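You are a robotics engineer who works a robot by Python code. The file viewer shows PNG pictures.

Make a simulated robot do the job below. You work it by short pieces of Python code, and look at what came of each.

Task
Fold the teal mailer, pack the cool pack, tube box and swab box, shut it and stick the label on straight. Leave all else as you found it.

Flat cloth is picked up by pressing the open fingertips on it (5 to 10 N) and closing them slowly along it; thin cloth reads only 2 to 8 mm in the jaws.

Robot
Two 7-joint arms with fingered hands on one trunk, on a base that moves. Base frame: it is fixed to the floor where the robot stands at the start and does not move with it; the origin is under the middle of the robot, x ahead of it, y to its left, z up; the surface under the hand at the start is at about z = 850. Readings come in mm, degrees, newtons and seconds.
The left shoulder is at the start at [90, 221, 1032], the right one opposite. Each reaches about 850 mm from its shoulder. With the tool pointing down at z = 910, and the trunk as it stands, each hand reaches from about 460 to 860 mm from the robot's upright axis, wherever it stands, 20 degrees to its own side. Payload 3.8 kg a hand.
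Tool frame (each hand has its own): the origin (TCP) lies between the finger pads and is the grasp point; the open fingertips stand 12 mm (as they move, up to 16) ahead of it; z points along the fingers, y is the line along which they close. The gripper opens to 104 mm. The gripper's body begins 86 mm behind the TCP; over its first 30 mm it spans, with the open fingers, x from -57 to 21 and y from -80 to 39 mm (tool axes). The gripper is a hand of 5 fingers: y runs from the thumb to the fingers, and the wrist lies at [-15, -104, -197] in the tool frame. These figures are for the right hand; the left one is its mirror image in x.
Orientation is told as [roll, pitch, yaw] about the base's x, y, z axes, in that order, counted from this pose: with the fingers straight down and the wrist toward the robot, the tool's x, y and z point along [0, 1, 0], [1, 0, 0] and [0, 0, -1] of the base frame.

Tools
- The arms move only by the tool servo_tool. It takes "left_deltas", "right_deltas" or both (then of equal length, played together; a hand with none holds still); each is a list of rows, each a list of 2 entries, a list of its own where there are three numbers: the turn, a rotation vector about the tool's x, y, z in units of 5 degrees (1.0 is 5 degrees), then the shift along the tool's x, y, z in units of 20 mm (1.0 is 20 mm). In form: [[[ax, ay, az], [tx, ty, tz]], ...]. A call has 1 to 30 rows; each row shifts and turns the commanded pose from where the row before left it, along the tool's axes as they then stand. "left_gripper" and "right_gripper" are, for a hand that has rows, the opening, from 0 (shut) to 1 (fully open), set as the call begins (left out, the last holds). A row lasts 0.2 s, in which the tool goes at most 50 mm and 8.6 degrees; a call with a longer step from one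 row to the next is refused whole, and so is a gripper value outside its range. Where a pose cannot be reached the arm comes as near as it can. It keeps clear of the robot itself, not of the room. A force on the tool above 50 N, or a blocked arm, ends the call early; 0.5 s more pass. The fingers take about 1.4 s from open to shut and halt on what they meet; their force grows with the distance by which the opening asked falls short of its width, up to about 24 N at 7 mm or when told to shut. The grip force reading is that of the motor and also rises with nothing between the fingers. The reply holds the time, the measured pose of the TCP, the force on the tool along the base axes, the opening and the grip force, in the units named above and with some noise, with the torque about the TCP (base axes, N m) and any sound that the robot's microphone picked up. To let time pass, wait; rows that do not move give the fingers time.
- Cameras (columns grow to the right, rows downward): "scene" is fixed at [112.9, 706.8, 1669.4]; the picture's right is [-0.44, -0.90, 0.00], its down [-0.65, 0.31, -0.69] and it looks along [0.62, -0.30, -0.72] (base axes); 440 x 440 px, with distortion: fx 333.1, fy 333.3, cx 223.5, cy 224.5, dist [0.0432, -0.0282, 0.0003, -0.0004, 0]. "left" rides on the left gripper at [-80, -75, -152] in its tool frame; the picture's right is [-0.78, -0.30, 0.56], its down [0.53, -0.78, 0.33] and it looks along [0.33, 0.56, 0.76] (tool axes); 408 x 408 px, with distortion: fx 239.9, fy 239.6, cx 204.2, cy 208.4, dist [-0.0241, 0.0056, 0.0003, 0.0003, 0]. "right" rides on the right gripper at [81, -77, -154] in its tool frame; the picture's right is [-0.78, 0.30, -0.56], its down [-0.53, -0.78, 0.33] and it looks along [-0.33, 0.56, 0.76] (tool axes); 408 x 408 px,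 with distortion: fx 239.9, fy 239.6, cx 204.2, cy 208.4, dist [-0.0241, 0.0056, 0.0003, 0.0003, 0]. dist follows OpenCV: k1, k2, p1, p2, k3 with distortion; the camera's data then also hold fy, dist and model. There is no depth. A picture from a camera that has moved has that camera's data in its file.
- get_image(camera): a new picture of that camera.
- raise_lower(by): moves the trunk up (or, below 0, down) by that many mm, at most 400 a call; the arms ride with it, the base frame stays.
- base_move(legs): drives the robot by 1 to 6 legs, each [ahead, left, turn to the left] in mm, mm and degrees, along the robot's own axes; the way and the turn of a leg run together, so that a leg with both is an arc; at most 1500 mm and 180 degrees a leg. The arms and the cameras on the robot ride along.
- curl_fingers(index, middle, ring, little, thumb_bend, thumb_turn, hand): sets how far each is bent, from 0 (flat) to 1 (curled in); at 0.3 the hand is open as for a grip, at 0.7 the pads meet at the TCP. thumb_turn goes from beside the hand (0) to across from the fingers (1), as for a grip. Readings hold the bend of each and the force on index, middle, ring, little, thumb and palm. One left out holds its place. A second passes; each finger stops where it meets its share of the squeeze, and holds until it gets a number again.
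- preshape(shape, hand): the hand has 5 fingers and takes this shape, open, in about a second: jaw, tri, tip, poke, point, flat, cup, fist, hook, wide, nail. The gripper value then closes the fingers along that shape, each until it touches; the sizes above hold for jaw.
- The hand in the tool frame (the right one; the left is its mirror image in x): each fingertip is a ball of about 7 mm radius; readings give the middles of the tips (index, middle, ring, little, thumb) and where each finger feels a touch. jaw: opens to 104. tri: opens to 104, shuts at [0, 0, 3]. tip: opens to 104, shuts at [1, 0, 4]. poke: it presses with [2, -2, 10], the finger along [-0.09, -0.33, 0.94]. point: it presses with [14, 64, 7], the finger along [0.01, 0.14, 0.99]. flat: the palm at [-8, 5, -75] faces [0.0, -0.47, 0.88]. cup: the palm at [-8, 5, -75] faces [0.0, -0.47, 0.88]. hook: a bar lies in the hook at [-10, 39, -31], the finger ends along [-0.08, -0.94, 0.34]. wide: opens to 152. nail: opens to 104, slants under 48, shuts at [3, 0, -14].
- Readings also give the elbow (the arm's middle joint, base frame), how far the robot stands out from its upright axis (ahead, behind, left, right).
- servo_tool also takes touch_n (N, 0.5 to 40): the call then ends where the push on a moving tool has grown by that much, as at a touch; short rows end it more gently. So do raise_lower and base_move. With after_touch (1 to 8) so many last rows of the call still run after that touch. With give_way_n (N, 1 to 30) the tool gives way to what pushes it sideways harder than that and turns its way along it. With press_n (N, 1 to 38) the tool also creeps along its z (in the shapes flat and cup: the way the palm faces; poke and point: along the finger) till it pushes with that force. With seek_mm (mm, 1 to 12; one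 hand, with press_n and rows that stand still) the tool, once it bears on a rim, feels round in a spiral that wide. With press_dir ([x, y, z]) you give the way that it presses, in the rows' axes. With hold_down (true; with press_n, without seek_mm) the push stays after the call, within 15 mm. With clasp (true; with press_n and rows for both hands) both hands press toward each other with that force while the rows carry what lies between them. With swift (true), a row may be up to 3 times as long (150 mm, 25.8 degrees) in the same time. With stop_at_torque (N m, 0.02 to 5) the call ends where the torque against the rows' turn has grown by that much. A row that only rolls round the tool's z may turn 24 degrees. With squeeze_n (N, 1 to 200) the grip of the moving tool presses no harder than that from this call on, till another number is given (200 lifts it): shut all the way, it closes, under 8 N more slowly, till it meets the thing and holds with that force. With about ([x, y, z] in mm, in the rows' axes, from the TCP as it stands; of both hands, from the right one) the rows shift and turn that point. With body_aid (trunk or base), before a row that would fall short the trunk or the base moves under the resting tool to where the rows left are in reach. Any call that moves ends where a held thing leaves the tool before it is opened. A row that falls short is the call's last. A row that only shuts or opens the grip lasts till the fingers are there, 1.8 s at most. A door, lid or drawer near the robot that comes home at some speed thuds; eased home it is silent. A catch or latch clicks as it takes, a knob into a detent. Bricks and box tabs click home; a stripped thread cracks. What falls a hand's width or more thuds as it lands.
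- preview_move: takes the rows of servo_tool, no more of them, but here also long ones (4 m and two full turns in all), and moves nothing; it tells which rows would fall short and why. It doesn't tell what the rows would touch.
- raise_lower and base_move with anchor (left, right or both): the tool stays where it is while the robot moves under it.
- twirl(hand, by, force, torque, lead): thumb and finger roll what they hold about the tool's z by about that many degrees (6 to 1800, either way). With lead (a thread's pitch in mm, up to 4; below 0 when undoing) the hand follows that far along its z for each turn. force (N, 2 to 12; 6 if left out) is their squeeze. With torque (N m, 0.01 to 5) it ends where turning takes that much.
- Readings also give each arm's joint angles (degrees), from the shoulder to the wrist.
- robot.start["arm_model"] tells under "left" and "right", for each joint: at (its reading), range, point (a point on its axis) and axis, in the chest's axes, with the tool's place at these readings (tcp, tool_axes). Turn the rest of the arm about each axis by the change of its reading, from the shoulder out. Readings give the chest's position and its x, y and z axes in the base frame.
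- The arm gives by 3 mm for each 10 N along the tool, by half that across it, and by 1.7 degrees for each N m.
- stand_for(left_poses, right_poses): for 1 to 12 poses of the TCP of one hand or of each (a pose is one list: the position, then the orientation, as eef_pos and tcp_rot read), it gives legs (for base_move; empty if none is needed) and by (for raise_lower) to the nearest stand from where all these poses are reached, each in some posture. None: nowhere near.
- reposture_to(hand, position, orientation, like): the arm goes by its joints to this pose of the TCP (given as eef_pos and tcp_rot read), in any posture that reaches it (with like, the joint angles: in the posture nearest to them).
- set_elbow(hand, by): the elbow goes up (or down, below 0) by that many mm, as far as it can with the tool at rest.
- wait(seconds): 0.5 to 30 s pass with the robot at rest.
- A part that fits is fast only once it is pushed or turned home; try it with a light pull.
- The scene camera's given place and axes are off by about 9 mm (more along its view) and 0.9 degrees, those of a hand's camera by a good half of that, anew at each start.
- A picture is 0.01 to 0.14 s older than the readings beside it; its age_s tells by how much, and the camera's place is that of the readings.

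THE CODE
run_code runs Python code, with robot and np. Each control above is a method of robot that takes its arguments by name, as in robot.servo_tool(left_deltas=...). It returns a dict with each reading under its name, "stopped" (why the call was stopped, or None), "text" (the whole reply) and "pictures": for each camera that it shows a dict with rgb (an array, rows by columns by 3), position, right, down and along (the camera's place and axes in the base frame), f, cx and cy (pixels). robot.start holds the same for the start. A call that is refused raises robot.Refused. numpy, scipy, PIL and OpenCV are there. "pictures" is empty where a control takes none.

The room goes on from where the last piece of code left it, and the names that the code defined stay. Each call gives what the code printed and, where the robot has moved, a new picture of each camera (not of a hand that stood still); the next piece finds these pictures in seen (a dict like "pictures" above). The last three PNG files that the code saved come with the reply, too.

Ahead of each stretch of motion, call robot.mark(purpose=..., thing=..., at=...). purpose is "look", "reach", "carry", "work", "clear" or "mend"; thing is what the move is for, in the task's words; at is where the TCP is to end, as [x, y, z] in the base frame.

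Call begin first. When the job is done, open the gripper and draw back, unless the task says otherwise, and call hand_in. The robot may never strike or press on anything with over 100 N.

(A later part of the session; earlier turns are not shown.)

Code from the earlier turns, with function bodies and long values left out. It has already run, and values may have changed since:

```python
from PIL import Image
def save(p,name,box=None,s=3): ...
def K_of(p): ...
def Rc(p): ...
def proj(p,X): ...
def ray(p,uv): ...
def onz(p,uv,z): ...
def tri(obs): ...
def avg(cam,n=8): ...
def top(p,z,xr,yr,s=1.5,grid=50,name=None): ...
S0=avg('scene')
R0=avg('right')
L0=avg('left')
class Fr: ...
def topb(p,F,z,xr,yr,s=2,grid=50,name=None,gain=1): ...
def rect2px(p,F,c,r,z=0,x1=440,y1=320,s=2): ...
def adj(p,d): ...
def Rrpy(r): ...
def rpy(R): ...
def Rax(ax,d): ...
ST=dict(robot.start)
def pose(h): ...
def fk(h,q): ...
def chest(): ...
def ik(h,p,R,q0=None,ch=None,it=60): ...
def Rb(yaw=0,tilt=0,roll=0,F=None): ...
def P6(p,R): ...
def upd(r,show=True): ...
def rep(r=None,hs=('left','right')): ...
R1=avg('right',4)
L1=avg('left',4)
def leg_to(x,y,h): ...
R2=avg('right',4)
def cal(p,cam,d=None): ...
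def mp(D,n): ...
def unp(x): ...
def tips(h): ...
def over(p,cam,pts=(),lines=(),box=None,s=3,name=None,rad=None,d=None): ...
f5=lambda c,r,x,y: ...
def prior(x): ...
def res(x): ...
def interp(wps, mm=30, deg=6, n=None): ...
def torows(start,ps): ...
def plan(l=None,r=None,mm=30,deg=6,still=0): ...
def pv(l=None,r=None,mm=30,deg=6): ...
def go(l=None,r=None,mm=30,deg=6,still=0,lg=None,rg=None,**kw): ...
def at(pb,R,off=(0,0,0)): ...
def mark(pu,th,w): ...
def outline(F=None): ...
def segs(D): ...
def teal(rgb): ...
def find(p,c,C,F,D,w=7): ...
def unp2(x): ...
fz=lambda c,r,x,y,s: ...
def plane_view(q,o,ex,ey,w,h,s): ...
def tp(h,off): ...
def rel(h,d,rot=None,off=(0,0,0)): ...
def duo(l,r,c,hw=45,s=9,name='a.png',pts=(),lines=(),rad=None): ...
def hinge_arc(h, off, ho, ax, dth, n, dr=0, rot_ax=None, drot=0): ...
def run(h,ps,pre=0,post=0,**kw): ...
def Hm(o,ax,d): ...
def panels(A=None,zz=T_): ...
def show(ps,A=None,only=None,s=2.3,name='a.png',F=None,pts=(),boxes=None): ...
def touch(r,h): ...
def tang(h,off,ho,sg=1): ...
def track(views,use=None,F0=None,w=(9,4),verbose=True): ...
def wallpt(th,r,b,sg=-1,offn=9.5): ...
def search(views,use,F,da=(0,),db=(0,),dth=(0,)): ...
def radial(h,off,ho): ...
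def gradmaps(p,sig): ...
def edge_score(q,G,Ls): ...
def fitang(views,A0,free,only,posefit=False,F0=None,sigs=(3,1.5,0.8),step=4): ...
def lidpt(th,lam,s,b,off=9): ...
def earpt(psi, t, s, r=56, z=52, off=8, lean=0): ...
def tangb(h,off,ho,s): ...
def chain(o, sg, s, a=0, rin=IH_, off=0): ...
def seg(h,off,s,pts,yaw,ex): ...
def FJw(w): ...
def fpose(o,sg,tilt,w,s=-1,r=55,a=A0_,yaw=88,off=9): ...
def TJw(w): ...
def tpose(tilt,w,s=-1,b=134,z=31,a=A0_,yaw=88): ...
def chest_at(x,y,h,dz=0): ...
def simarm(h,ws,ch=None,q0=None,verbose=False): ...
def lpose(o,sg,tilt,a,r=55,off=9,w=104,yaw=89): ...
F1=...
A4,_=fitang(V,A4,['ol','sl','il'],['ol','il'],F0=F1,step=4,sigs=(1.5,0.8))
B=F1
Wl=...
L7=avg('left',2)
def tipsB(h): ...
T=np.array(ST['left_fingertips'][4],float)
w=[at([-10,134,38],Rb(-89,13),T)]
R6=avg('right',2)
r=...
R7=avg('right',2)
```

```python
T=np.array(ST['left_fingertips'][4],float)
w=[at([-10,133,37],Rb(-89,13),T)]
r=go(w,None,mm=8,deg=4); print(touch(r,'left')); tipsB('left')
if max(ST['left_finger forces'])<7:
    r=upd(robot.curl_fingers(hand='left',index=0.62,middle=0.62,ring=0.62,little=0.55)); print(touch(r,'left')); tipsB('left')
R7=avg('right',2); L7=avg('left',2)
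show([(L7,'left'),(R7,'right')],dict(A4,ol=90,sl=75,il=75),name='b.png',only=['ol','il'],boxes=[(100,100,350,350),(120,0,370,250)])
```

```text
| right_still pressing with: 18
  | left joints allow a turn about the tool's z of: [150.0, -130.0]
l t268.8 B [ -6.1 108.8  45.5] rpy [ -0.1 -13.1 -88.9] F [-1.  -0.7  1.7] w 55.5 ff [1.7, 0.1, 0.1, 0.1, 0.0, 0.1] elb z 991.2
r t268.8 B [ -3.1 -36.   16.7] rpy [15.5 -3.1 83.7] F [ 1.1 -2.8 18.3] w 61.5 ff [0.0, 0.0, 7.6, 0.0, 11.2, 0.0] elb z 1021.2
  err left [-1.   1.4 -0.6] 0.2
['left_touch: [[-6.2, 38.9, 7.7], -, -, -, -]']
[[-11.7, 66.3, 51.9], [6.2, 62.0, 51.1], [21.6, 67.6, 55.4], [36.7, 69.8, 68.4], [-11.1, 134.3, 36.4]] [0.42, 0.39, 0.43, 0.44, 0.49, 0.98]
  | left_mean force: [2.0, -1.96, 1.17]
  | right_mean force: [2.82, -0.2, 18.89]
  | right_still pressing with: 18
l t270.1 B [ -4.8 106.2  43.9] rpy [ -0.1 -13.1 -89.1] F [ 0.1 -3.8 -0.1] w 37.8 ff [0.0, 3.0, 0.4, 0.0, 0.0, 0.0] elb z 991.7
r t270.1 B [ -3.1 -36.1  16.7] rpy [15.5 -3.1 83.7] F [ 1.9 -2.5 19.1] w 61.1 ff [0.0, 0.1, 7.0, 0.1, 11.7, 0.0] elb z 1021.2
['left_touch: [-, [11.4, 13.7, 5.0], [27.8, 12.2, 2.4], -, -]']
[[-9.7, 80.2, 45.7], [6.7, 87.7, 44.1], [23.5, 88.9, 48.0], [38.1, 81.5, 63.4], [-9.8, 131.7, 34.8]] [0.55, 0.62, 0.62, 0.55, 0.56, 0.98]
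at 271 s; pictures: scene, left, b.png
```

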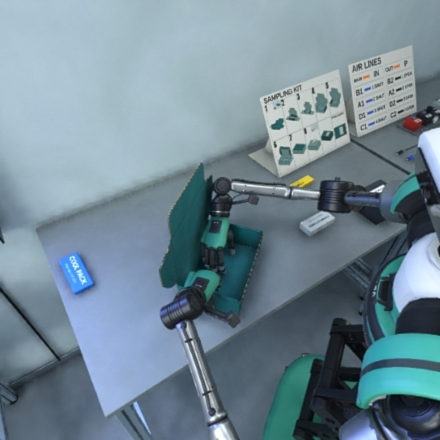

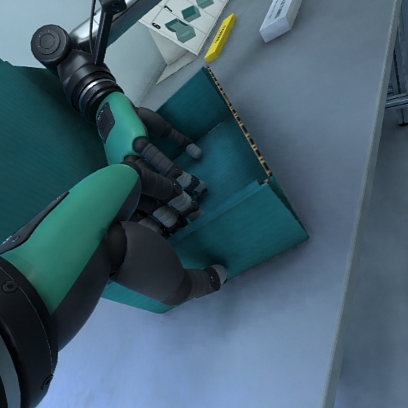

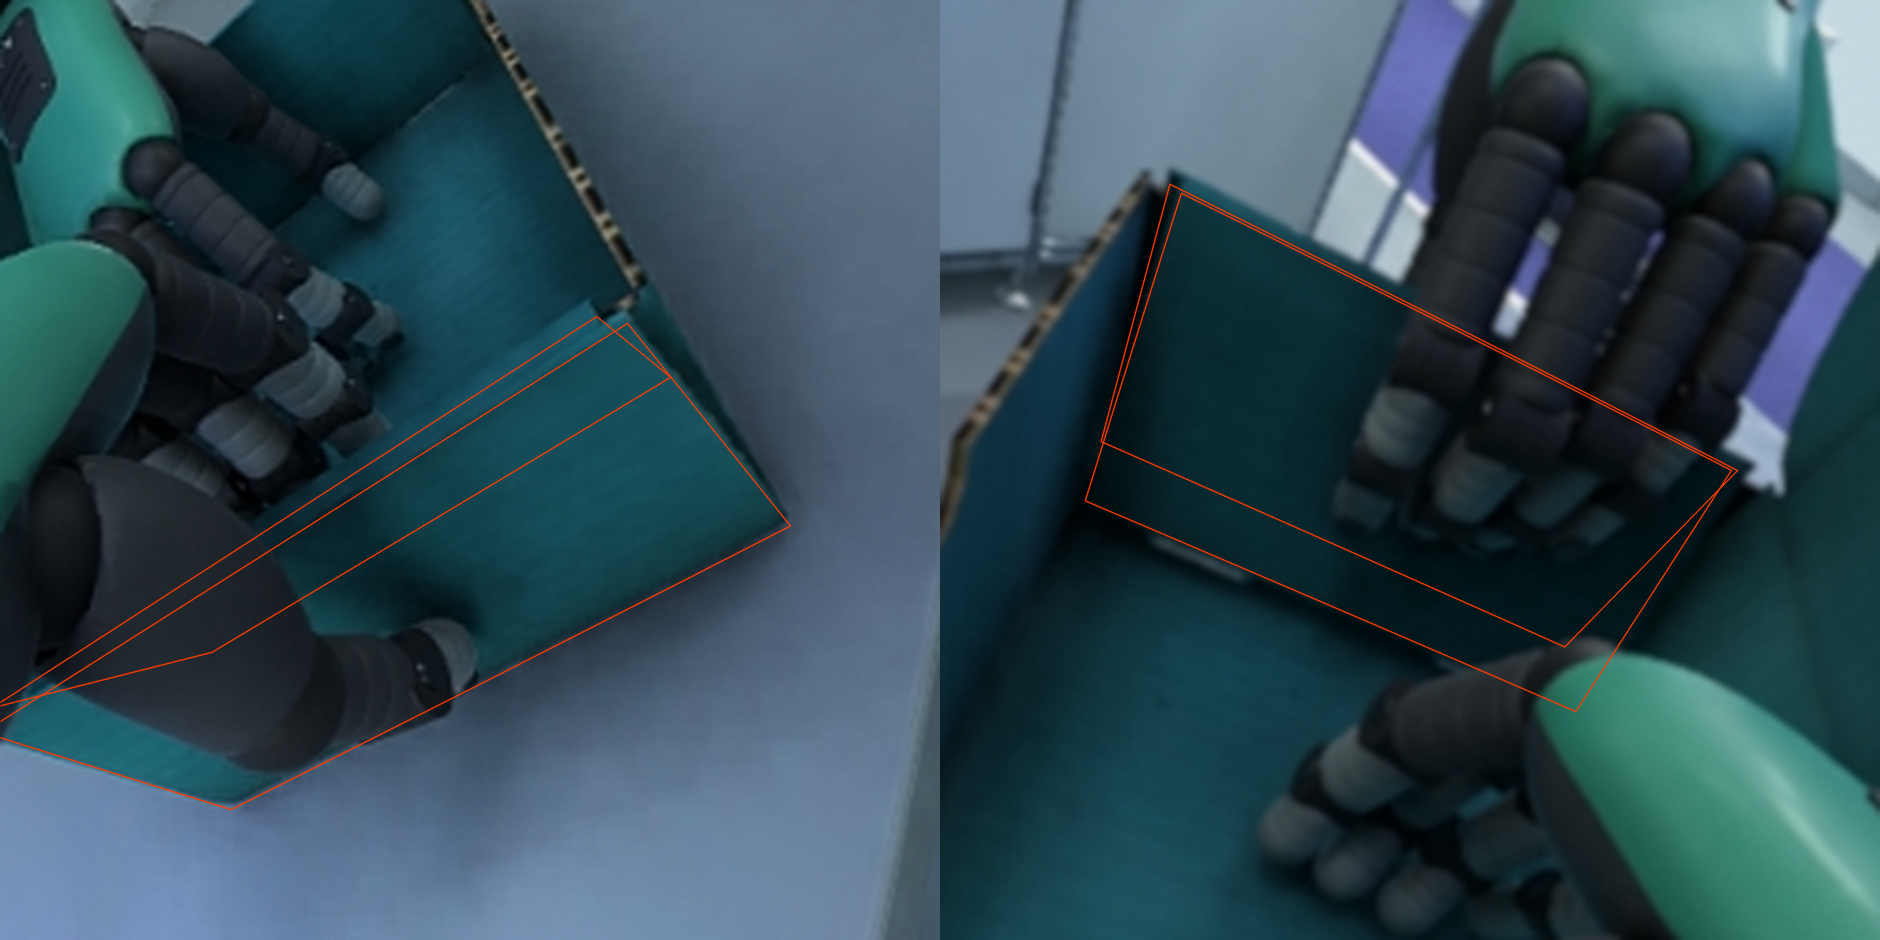

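```python
r=go([at([-6,109,26],Rb(-89,-2))],None,mm=7,deg=4); print(touch(r,'left')); tipsB('left')
w=[at([-6,113,27],Rb(-89,2)),at([-6,115,29],Rb(-89,12))]
r=go(w,None,mm=2,deg=2,lg=0.0,still=1,squeeze_n=200); print(touch(r,'left')); tipsB('left')
R7=avg('right',3); L7=avg('left',2)
show([(L7,'left'),(R7,'right')],dict(A4,ol=90,sl=90,il=90),name='b.png',only=['base'],boxes=[(100,100,350,350),(120,0,370,250)])
```

```text
| right_still pressing with: 18
  | left joints allow a turn about the tool's z of: [150.0, -110.0]
l t271.8 B [ -9.  108.3  28. ] rpy [  0.4   2.  -89. ] F [ 1.  -4.4  3.6] w 37.8 ff [0.1, 0.8, 4.3, 0.1, 0.1, 0.1] elb z 1007.3
r t271.8 B [ -3.1 -36.3  16.7] rpy [15.5 -3.1 83.7] F [ 2.3 -1.8 18.4] w 60.9 ff [0.0, 0.0, 7.2, 0.1, 11.6, 0.0] elb z 1021.2
  err left [-3.  -0.7  2. ] 0.4
['left_touch: [-, [11.6, 12.2, 6.1], [26.6, 10.6, -0.1], -, -]']
[[-13.8, 82.8, 23.0], [2.6, 90.4, 23.4], [19.0, 94.2, 28.6], [33.2, 79.8, 39.8], [-14.0, 135.3, 25.8]] [0.55, 0.61, 0.65, 0.55, 0.56, 0.98]
  | right_still pressing with: 18
  | left joints allow a turn about the tool's z of: [150.0, -130.0]
l t274.1 B [ -3.5 119.8  24.8] rpy [ -0.5 -11.1 -89. ] F [-2.1  3.5 -2.5] w 12.4 ff [6.7, 2.9, 1.1, 4.0, 18.5, 0.0] elb z 988.6
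r t274.1 B [ -1.3 -35.4  15.7] rpy [15.5 -3.1 83.7] F [ 1.2 -3.2 18. ] w 61.1 ff [0.0, 0.0, 7.7, 0.0, 10.9, 0.0] elb z 1021.2
  err left [ 2.5  4.8 -4.2] 1.0
['left_touch: [[-5.5, 7.1, 2.2], [11.0, 7.6, 1.8], [27.6, 7.7, -1.9], [41.4, 10.9, -12.9], [-0.6, -2.9, 1.2]]']
[[-9.0, 108.4, 24.3], [7.6, 108.0, 23.9], [22.8, 106.8, 28.5], [38.7, 108.2, 38.8], [-4.9, 128.0, 22.5]] [0.69, 0.67, 0.66, 0.66, 0.67, 1.0]
at 274 s; pictures: scene, left, b.png
```

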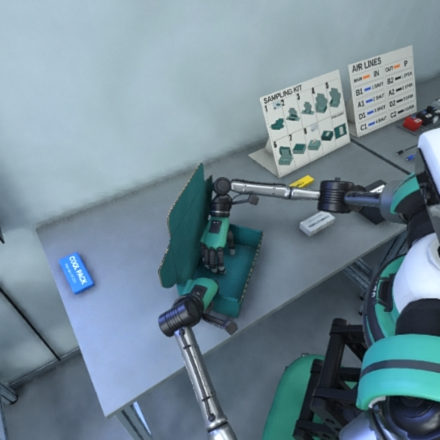

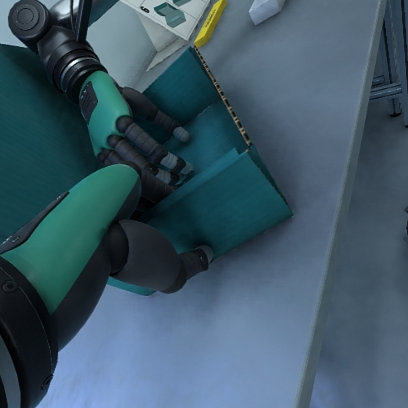

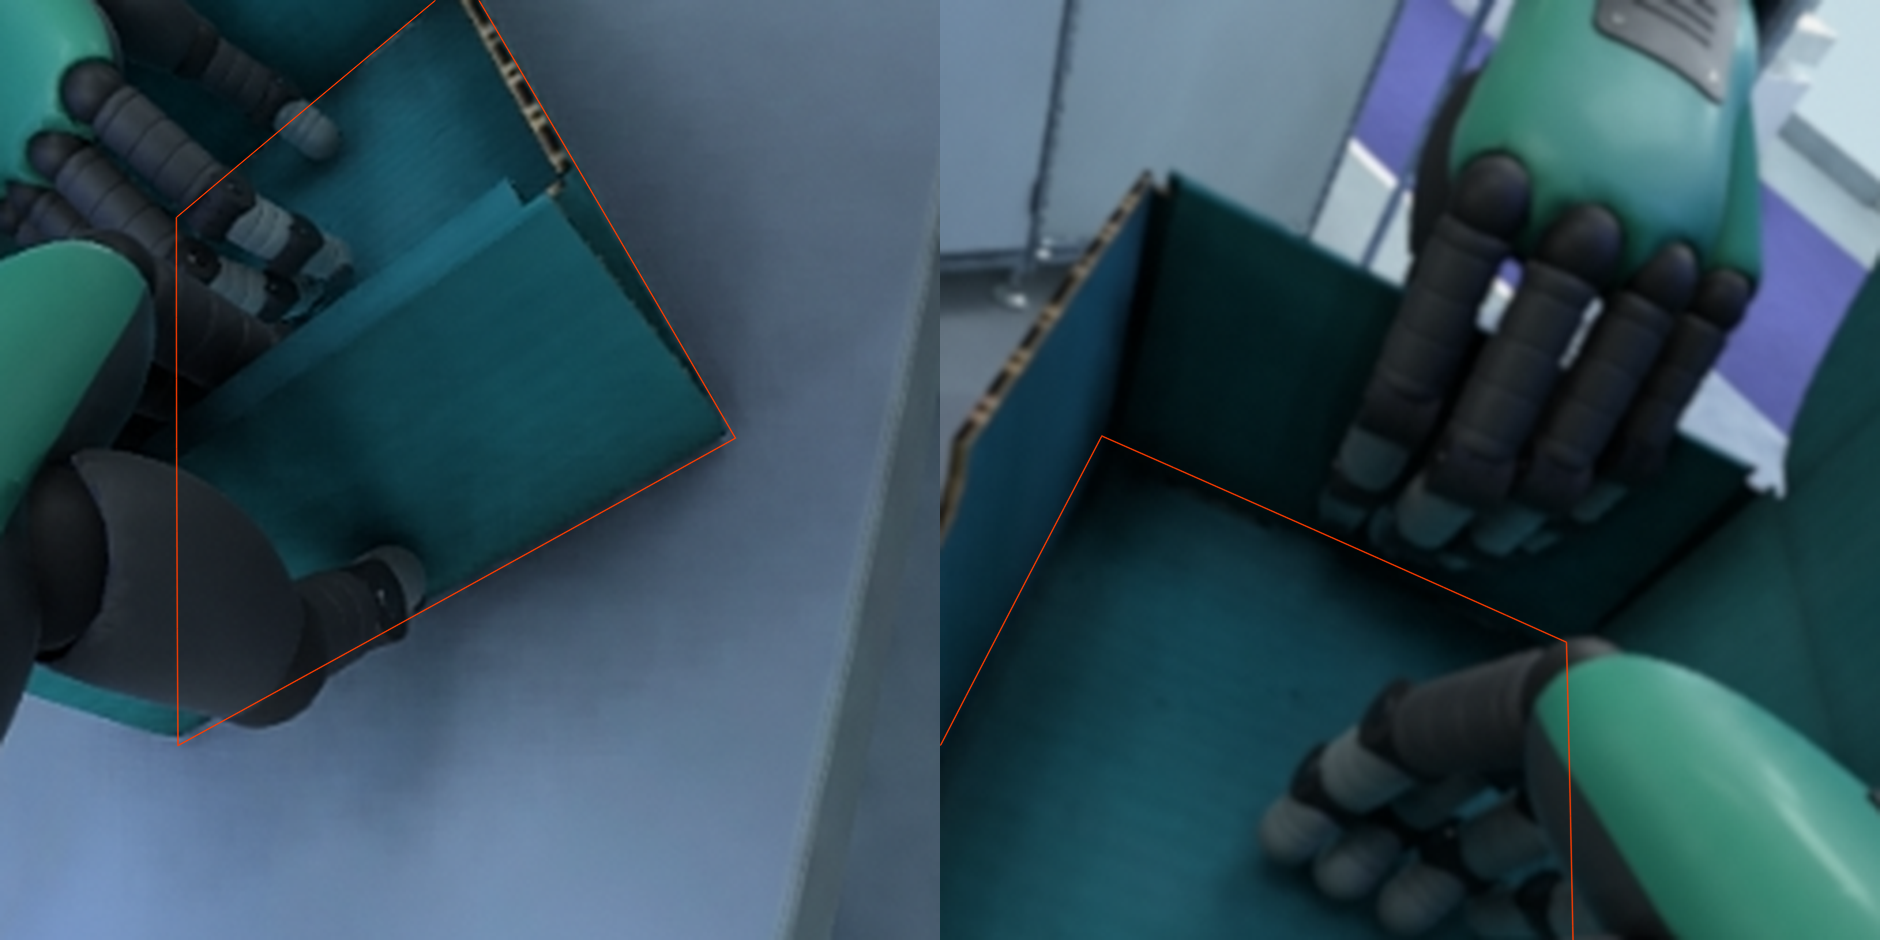

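```python
T=np.array(ST['left_fingertips'][4],float)
w=[rel('left',[0,0,-2.0],rot=Rax('x',11),off=T)]
print(np.round(rpy(B.R.T@w[0][1]),1))
r=go(w,None,mm=2,deg=2.5,still=1); print(touch(r,'left')); tipsB('left')
S8=avg('scene',12); R7=avg('right',4)
a=over(S8,'scene',box=(45,240,115,310),s=13); b=over(R7,'right',box=(120,0,370,250),s=910/250)
b=np.clip(b.astype(float)*2.2,0,255).astype(np.uint8)
Image.fromarray(np.hstack([a[:905],b[:905]])).save('a.png')
```

```text
[ -0.3  -0.1 -89. ]
  | right_still pressing with: 18
  | left joints allow a turn about the tool's z of: [150.0, -120.0]
l t275.8 B [ -3.4 119.6  24.2] rpy [ -0.1  -0.9 -89. ] F [-1.9  3.2  3.4] w 11.0 ff [8.0, 4.8, 1.1, 1.6, 19.1, 0.0] elb z 1004.1
r t275.8 B [ -1.5 -35.6  15.7] rpy [15.5 -3.1 83.7] F [ 2.4 -1.9 18.7] w 61.0 ff [0.1, 0.1, 7.3, 0.0, 11.4, 0.1] elb z 1021.2
  err left [0.1 0.  3. ] 0.8
['left_touch: [[-6.3, 6.2, 2.3], [11.2, 6.9, 2.4], [28.1, 6.8, -0.6], [42.1, 7.6, -12.1], [-1.0, -3.1, 2.1]]']
[[-8.9, 107.8, 22.0], [7.7, 108.1, 21.3], [23.6, 107.0, 25.3], [39.0, 108.8, 36.5], [-4.2, 127.4, 22.2]] [0.69, 0.68, 0.67, 0.68, 0.68, 1.0]
at 276 s; pictures: scene, left, a.png
```

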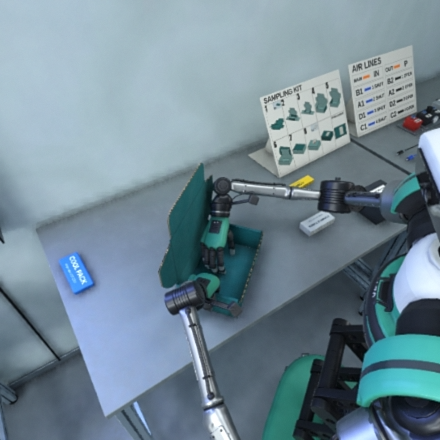

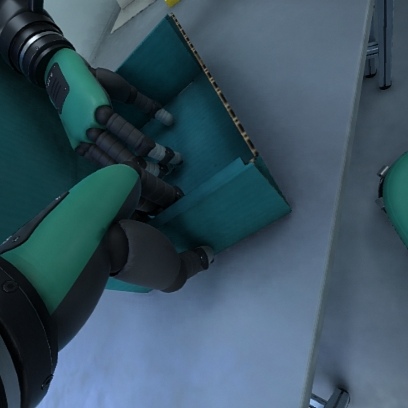

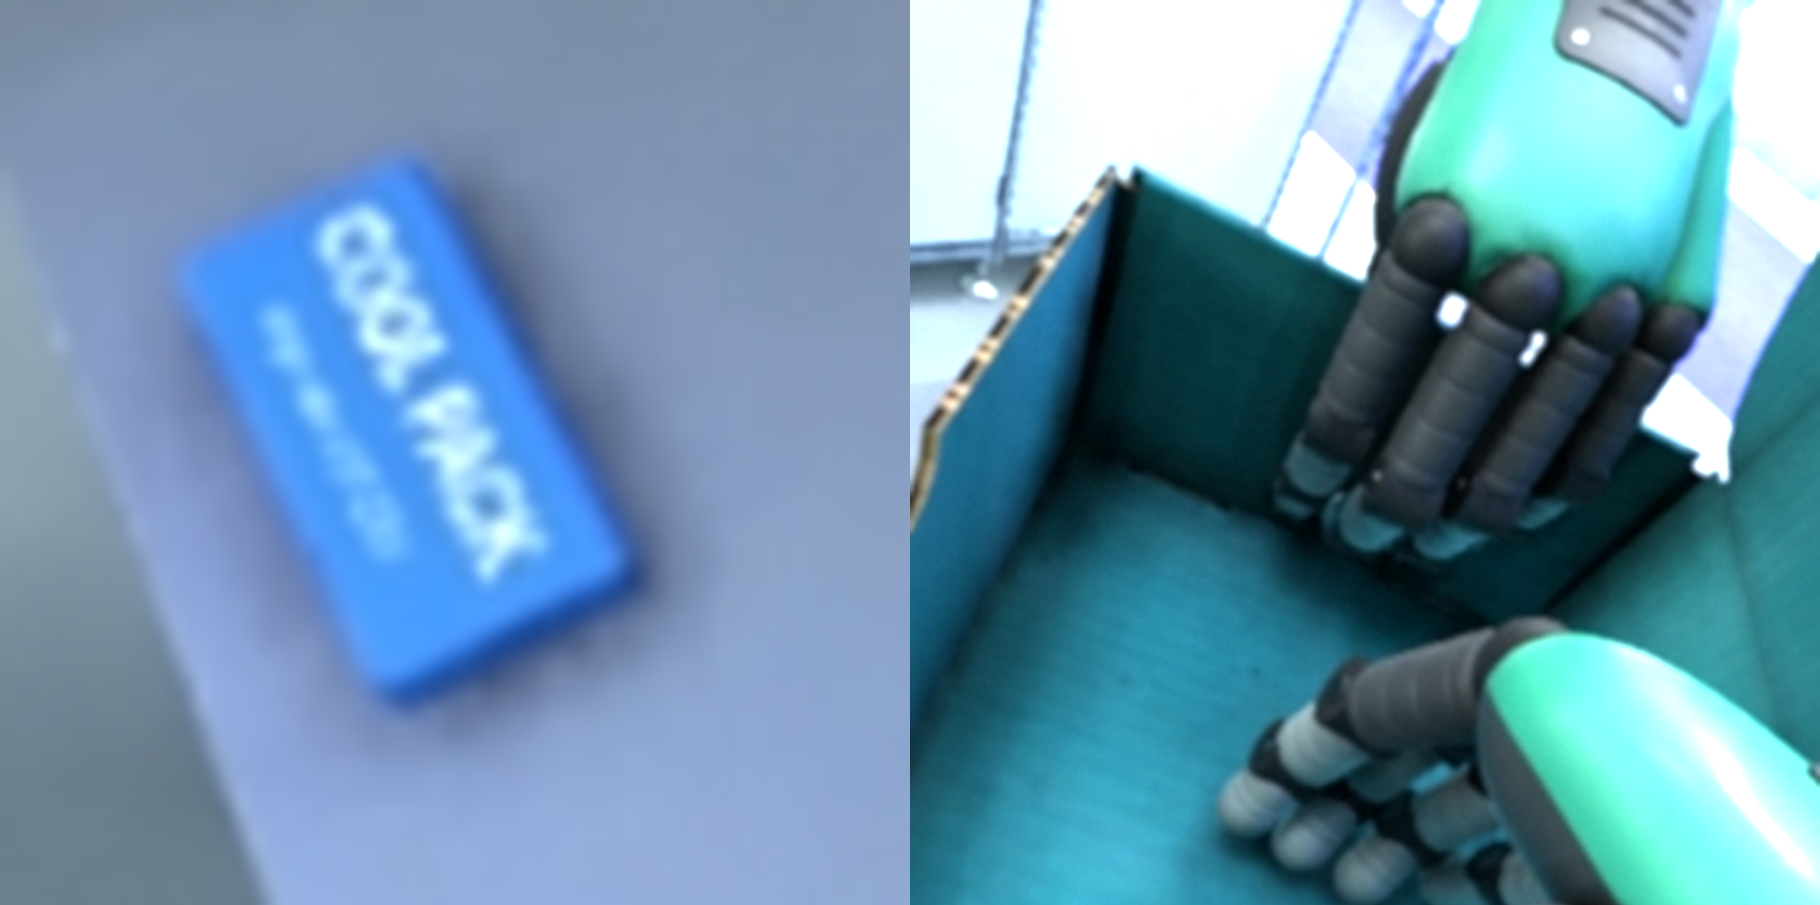

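```python
qs=cal(S8,'scene')
def zp(uv,box,s): return np.array([box[0]+(uv[0]+0.5)/s-0.5,box[1]+(uv[1]+0.5)/s-0.5])
for z in (866,870,874):
    C=np.array([onz(qs,zp(uv,(45,240),13),z) for uv in ((176,262),(414,146),(634,562),(386,697))])
    e=np.diff(np.vstack([C,C[:1]]),axis=0)
    print(z,np.round(C.mean(0),1),np.round(np.linalg.norm(e,axis=1),1),np.round(np.degrees(np.arctan2(e[:,1],e[:,0])),1),np.round(C[2:,:2],1).tolist())
print([np.round(onz(qs,zp(uv,(45,240),13),850),1) for uv in ((645,590),(398,716))])
print('table left edge',[np.round(onz(qs,zp(uv,(45,240),13),850),1) for uv in ((10,200),(270,900))])
a=over(S8,'scene',box=(275,165,345,245),s=11.3)
L8=avg('left',6); b=over(L8,'left',box=(170,0,320,80),s=6)
H=np.zeros((905,900,3),np.uint8); H[:b.shape[0],:b.shape[1]]=b
Image.fromarray(np.hstack([a[:904],H[:904]])).save('a.png')
```

```text
866 [819.4 825.9 866. ] [ 54.8 141.   53.8 140.9] [ -77.  -170.   102.9   10.3] [[756.0, 787.2], [744.0, 839.7]]
870 [815.9 825.2 870. ] [ 54.5 140.3  53.6 140.2] [ -77.  -170.   102.9   10.3] [[752.8, 786.8], [740.8, 839.0]]
874 [812.3 824.6 874. ] [ 54.3 139.6  53.3 139.5] [ -77.  -170.   102.9   10.3] [[749.6, 786.3], [737.7, 838.2]]
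[array([760.4, 788.3, 850. ]), array([750.6, 841.1, 850. ])]
table left edge [array([933.5, 900.8, 850. ]), array([716.7, 871.1, 850. ])]
at 276 s; pictures: a.png
```

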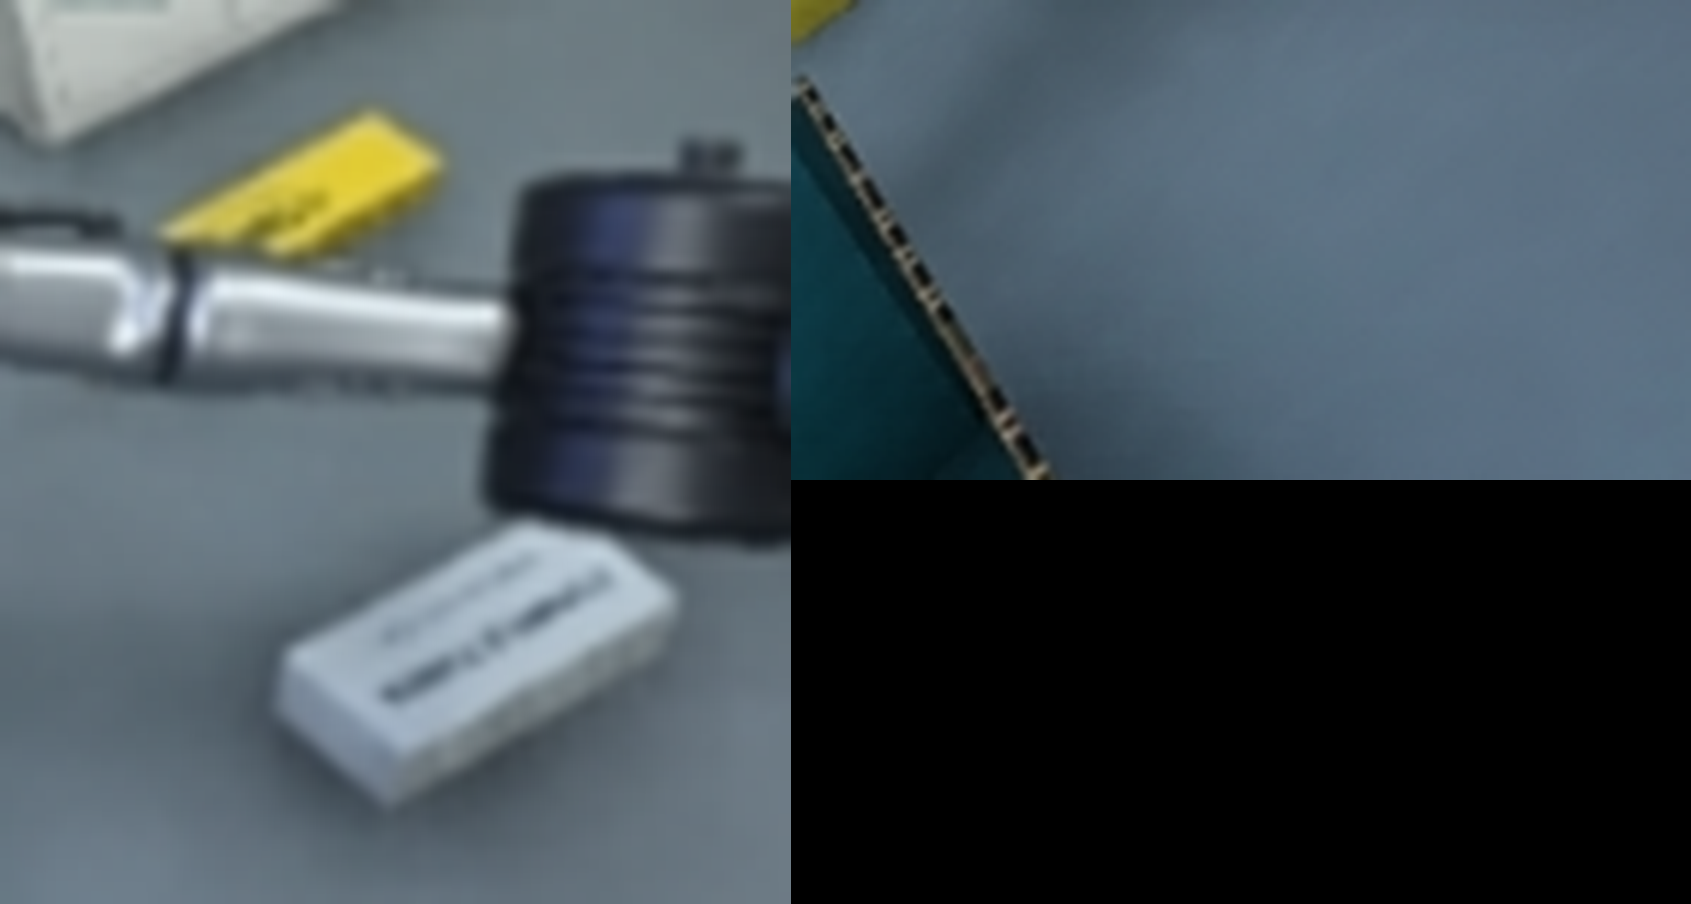

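```python
ims=[over(p,c,s=2.25 if c!='scene' else 2.25*408/440) for p,c in((R0,'right'),(R1,'right'))]
Image.fromarray(np.hstack([i[:915] for i in ims])).save('a.png')
ims=[over(p,c,s=2.25 if c!='scene' else 2.25*408/440) for p,c in((S0,'scene'),(L0,'left'))]
Image.fromarray(np.hstack([i[:915] for i in ims])).save('b.png')
ims=[over(p,c,s=2.25 if c!='scene' else 2.25*408/440) for p,c in((R2,'right'),(L1,'left'))]
Image.fromarray(np.hstack([i[:915] for i in ims])).save('c.png')
for n in 'R0 R1 R2 L0 L1 L2'.split(): print(n,np.round(globals()[n]['position']))
```

```text
R0 [ 516.   22. 1196.]
R1 [ 517.   21. 1326.]
R2 [ 689.  487. 1327.]
L0 [ 359.  190. 1229.]
L1 [ 361.  191. 1360.]
L2 [ 469.  558. 1359.]
at 276 s; pictures: a.png, b.png, c.png
```

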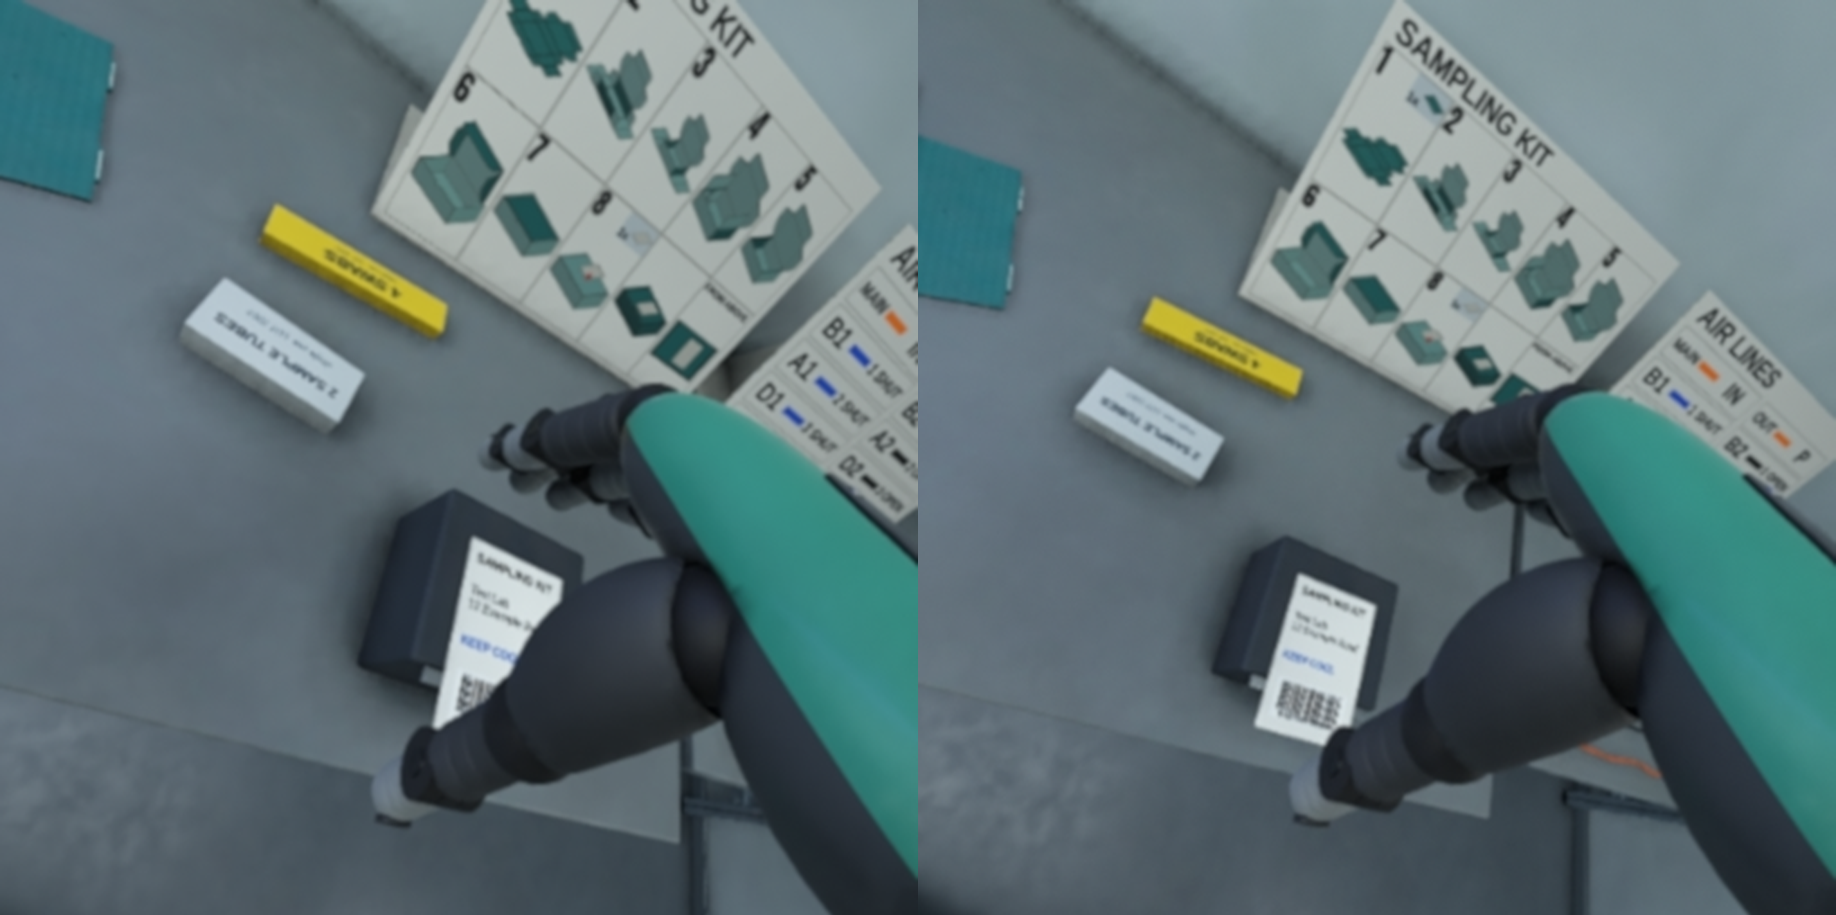

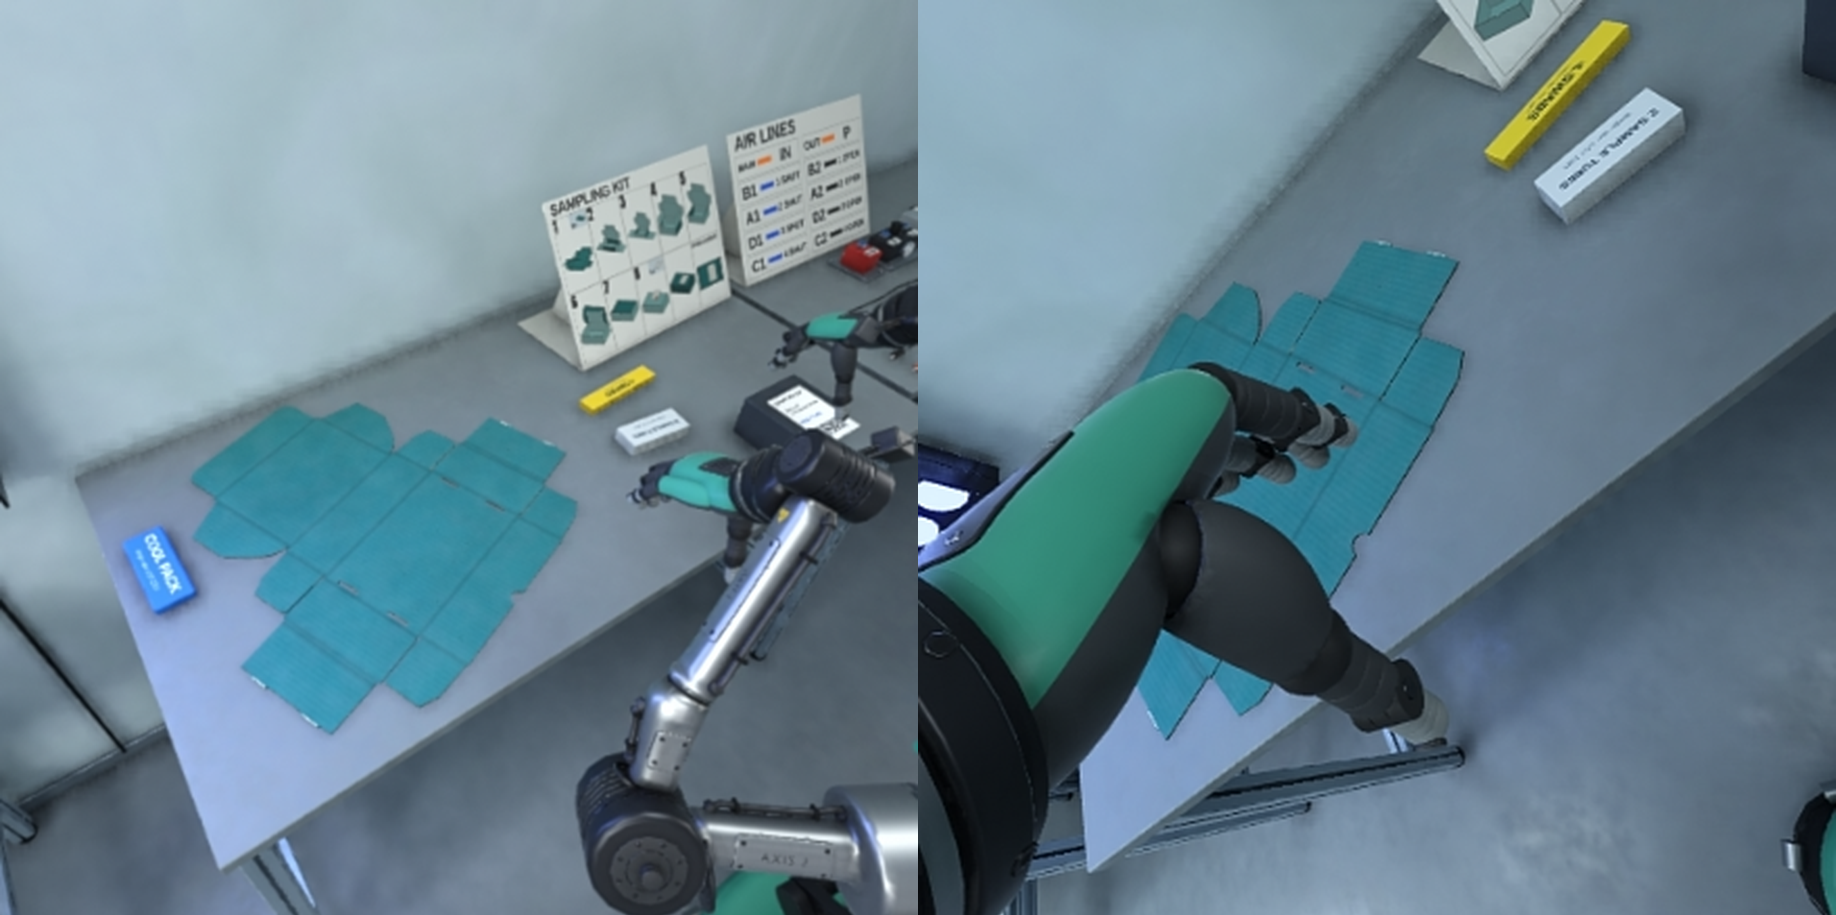

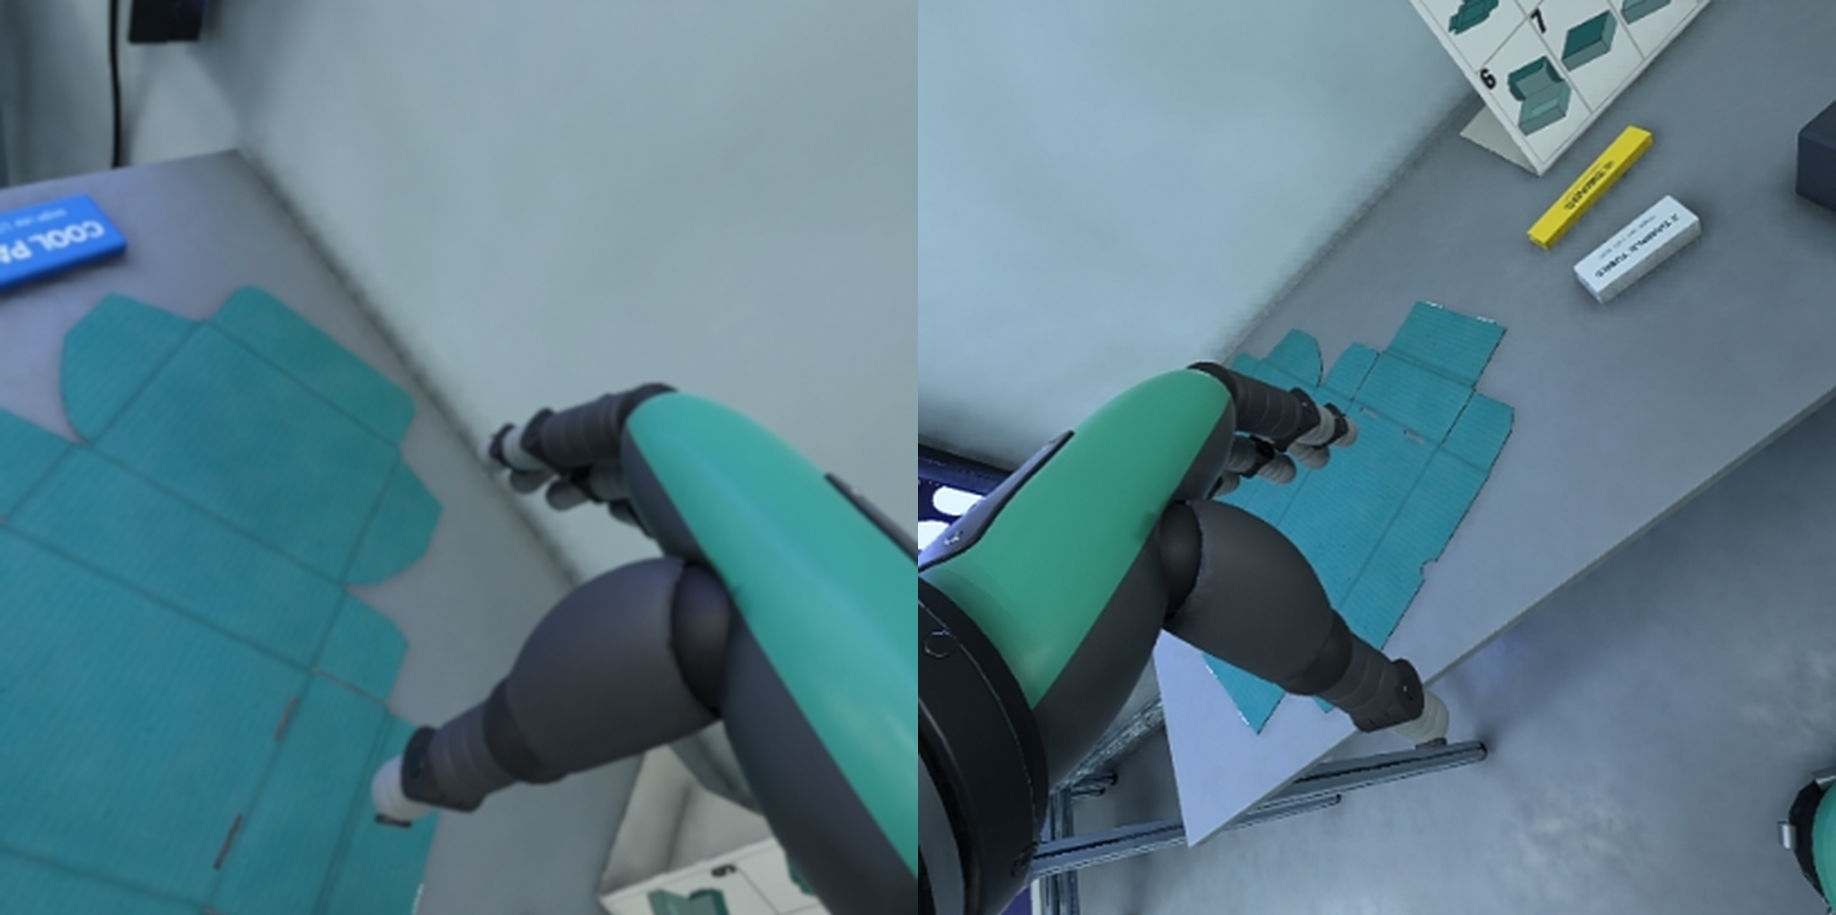

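```python
def cub(x):
    F=Fr(x[0],x[1],x[2],850); l,w,h=x[3]/2,x[4]/2,x[5]
    T=F.w(np.array([[l,w,h],[l,-w,h],[-l,-w,h],[-l,w,h]])); Bm=T.copy(); Bm[:,2]=850; return T,Bm
def cubedges(x,q):
    T,Bm=cub(x); c=T.mean(0); Ls=[np.vstack([T,T[:1]])]; vis=[]
    for i in range(4):
        j=(i+1)%4; m=(T[i]+T[j])/2; n=m-c; vis.append((q['position']-m)@n>0)
    for i in range(4):
        j=(i+1)%4
        if vis[i]: Ls.append(np.array([Bm[i],Bm[j]]))
        if vis[i] or vis[i-1]: Ls.append(np.array([T[i],Bm[i]]))
    return Ls
def showcub(views,x,name='a.png',hw=50):
    ims=[]
    for p,c in views:
        q=cal(p,c); u=proj(q,np.array([x[0],x[1],860.])); n=p['rgb'].shape[0]; h=hw if c!='scene' else int(hw*0.6)
        a,b=[int(np.clip(v-h,0,n-2*h)) for v in u]
        ims.append(over(p,c,(),cubedges(x,q),box=(a,b,a+2*h,b+2*h),s=(1860//len(views))/(2*h) if len(views)>1 else 900/(2*h)))
    hh=min(i.shape[0] for i in ims); Image.fromarray(np.hstack([i[:hh] for i in ims])).save(name)
from scipy.optimize import least_squares
def fitcorners(obs,x0):
    def f(x):
        T,_=cub(x); out=[]
        for p,c,uvs in obs:
            P_=proj(cal(p,c),T)
            for uv in uvs:
                d=P_-uv; out+=list(d[np.argmin(np.linalg.norm(d,axis=1))])
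        return out
    r=least_squares(f,x0); print(np.round(r.x,1),np.round(np.std(r.fun),2)); return r.x
z=lambda L,ox=0,s=2.25:[zp((u-ox,v),(0,0),s) for u,v in L]
ss=2.25*408/440
XT=fitcorners([(R0,'right',z([(224,278),(364,375),(183,324)])),(R1,'right',z([(1108,367),(1224,440),(1076,406)],918)),(L1,'left',z([(1575,268),(1668,197),(1700,222)],918)),(L0,'left',z([(1536,182),(1648,90),(1684,113),(1567,213)],918)),(S0,'scene',z([(615,430),(673,409),(689,423),(631,446)],0,ss))],[765,48,90,110,42,30])
XS=fitcorners([(R0,'right',z([(277,204),(446,302),(262,230)])),(R1,'right',z([(1153,297),(1303,372),(1143,320)],918)),(L1,'left',z([(1528,233),(1632,126),(1652,134)],918)),(L0,'left',z([(1486,151),(1604,20),(1628,25)],918)),(S0,'scene',z([(580,399),(645,366),(655,372)],0,ss))],[875,30,90,160,28,20])
VV=[(R0,'right'),(L0,'left'),(L1,'left'),(S0,'scene')]
showcub(VV,XT,'a.png'); showcub(VV,XS,'b.png')
```

```text
[754.3  41.   91.5 112.5  48.5  21.5] 0.9
[870.6  28.9 102.7 158.5  30.7  18.7] 0.63
at 276 s; pictures: a.png, b.png
```

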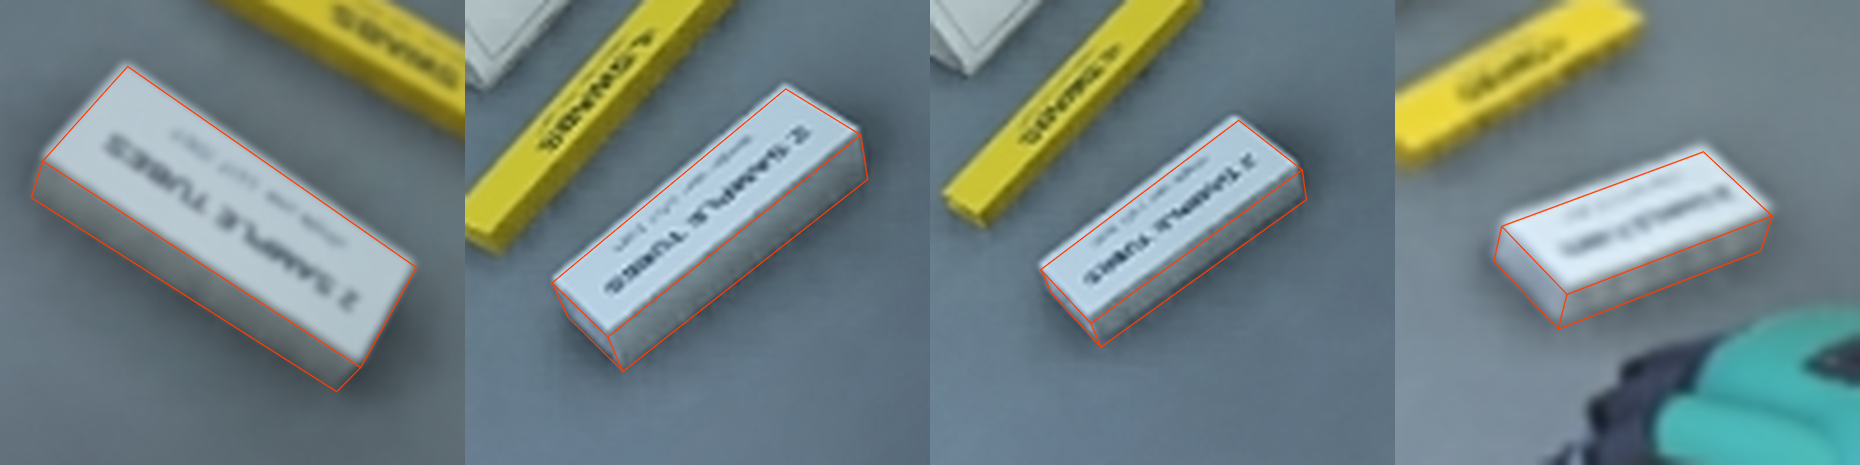

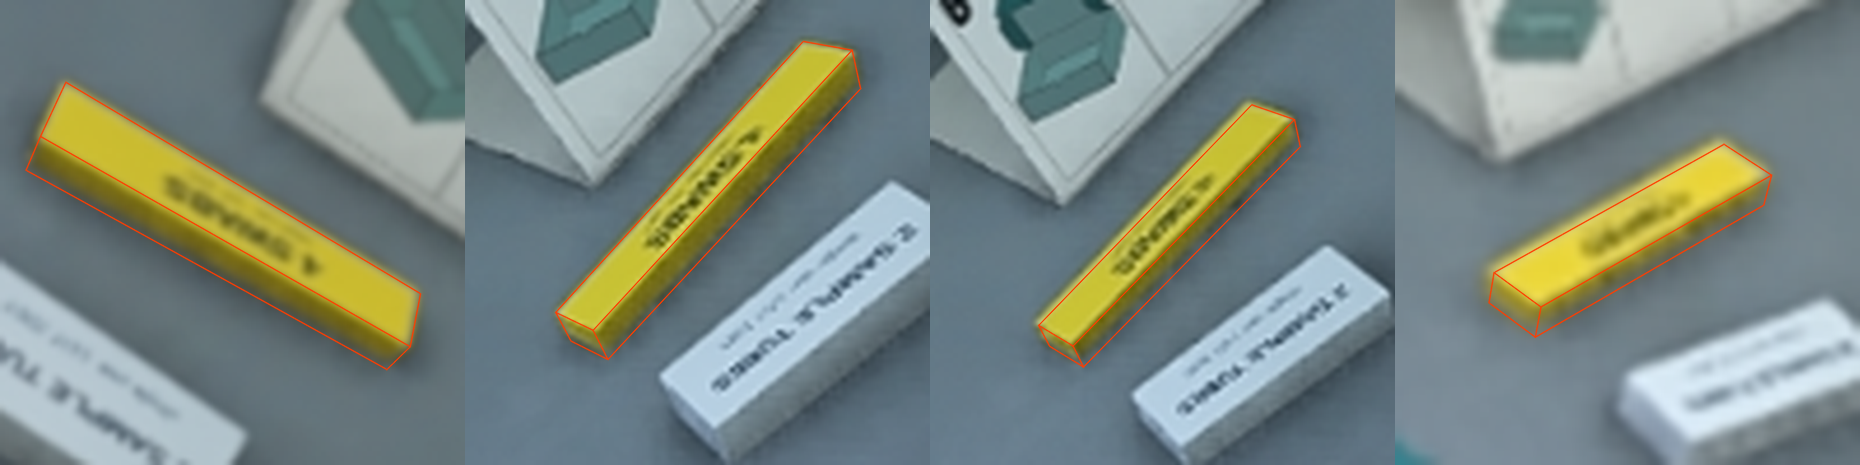

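```python
a=over(R1,'right',box=(120,225,230,345),s=7.6); b=over(S0,'scene',box=(345,170,425,230),s=11.5)
H=np.zeros((912,b.shape[1],3),np.uint8); H[:b.shape[0]]=b
Image.fromarray(np.hstack([a[:912],H])).save('a.png')
qa,qb,qc=cal(R1,'right'),cal(S0,'scene'),cal(R0,'right')
for nm,u1,u2,u3 in (('lab FL',(1296,573),(768,402),(472,536)),('lab FR',(1376,603),(800,386),(563,581)),('disp FL',(1286,537),(747,397),(455,489)),('disp FR',(1398,583),(794,375),(583,555))):
    X,e=tri([(qa,z([u1],918)[0]),(qb,z([u2],0,ss)[0]),(qc,z([u3])[0])]); print(nm,np.round(X,1),e)
```

```text
lab FL [ 680.1 -111.4  931.6] [array([-0.2,  0.3]), array([-0.2, -0.1]), array([0.2, 0.3])]
lab FR [ 693.9 -191.7  926.4] [array([-0.1,  1.1]), array([-0.6, -0.2]), array([ 0.4, -0.1])]
disp FL [703.2 -90.7 930.4] [array([-0.4, -0.3]), array([0.1, 0.2]), array([0.8, 0.1])]
disp FR [ 723.1 -207.4  923.4] [array([-0.3,  0.7]), array([-0.7, -0.3]), array([0.6, 0.6])]
at 276 s; pictures: a.png
```

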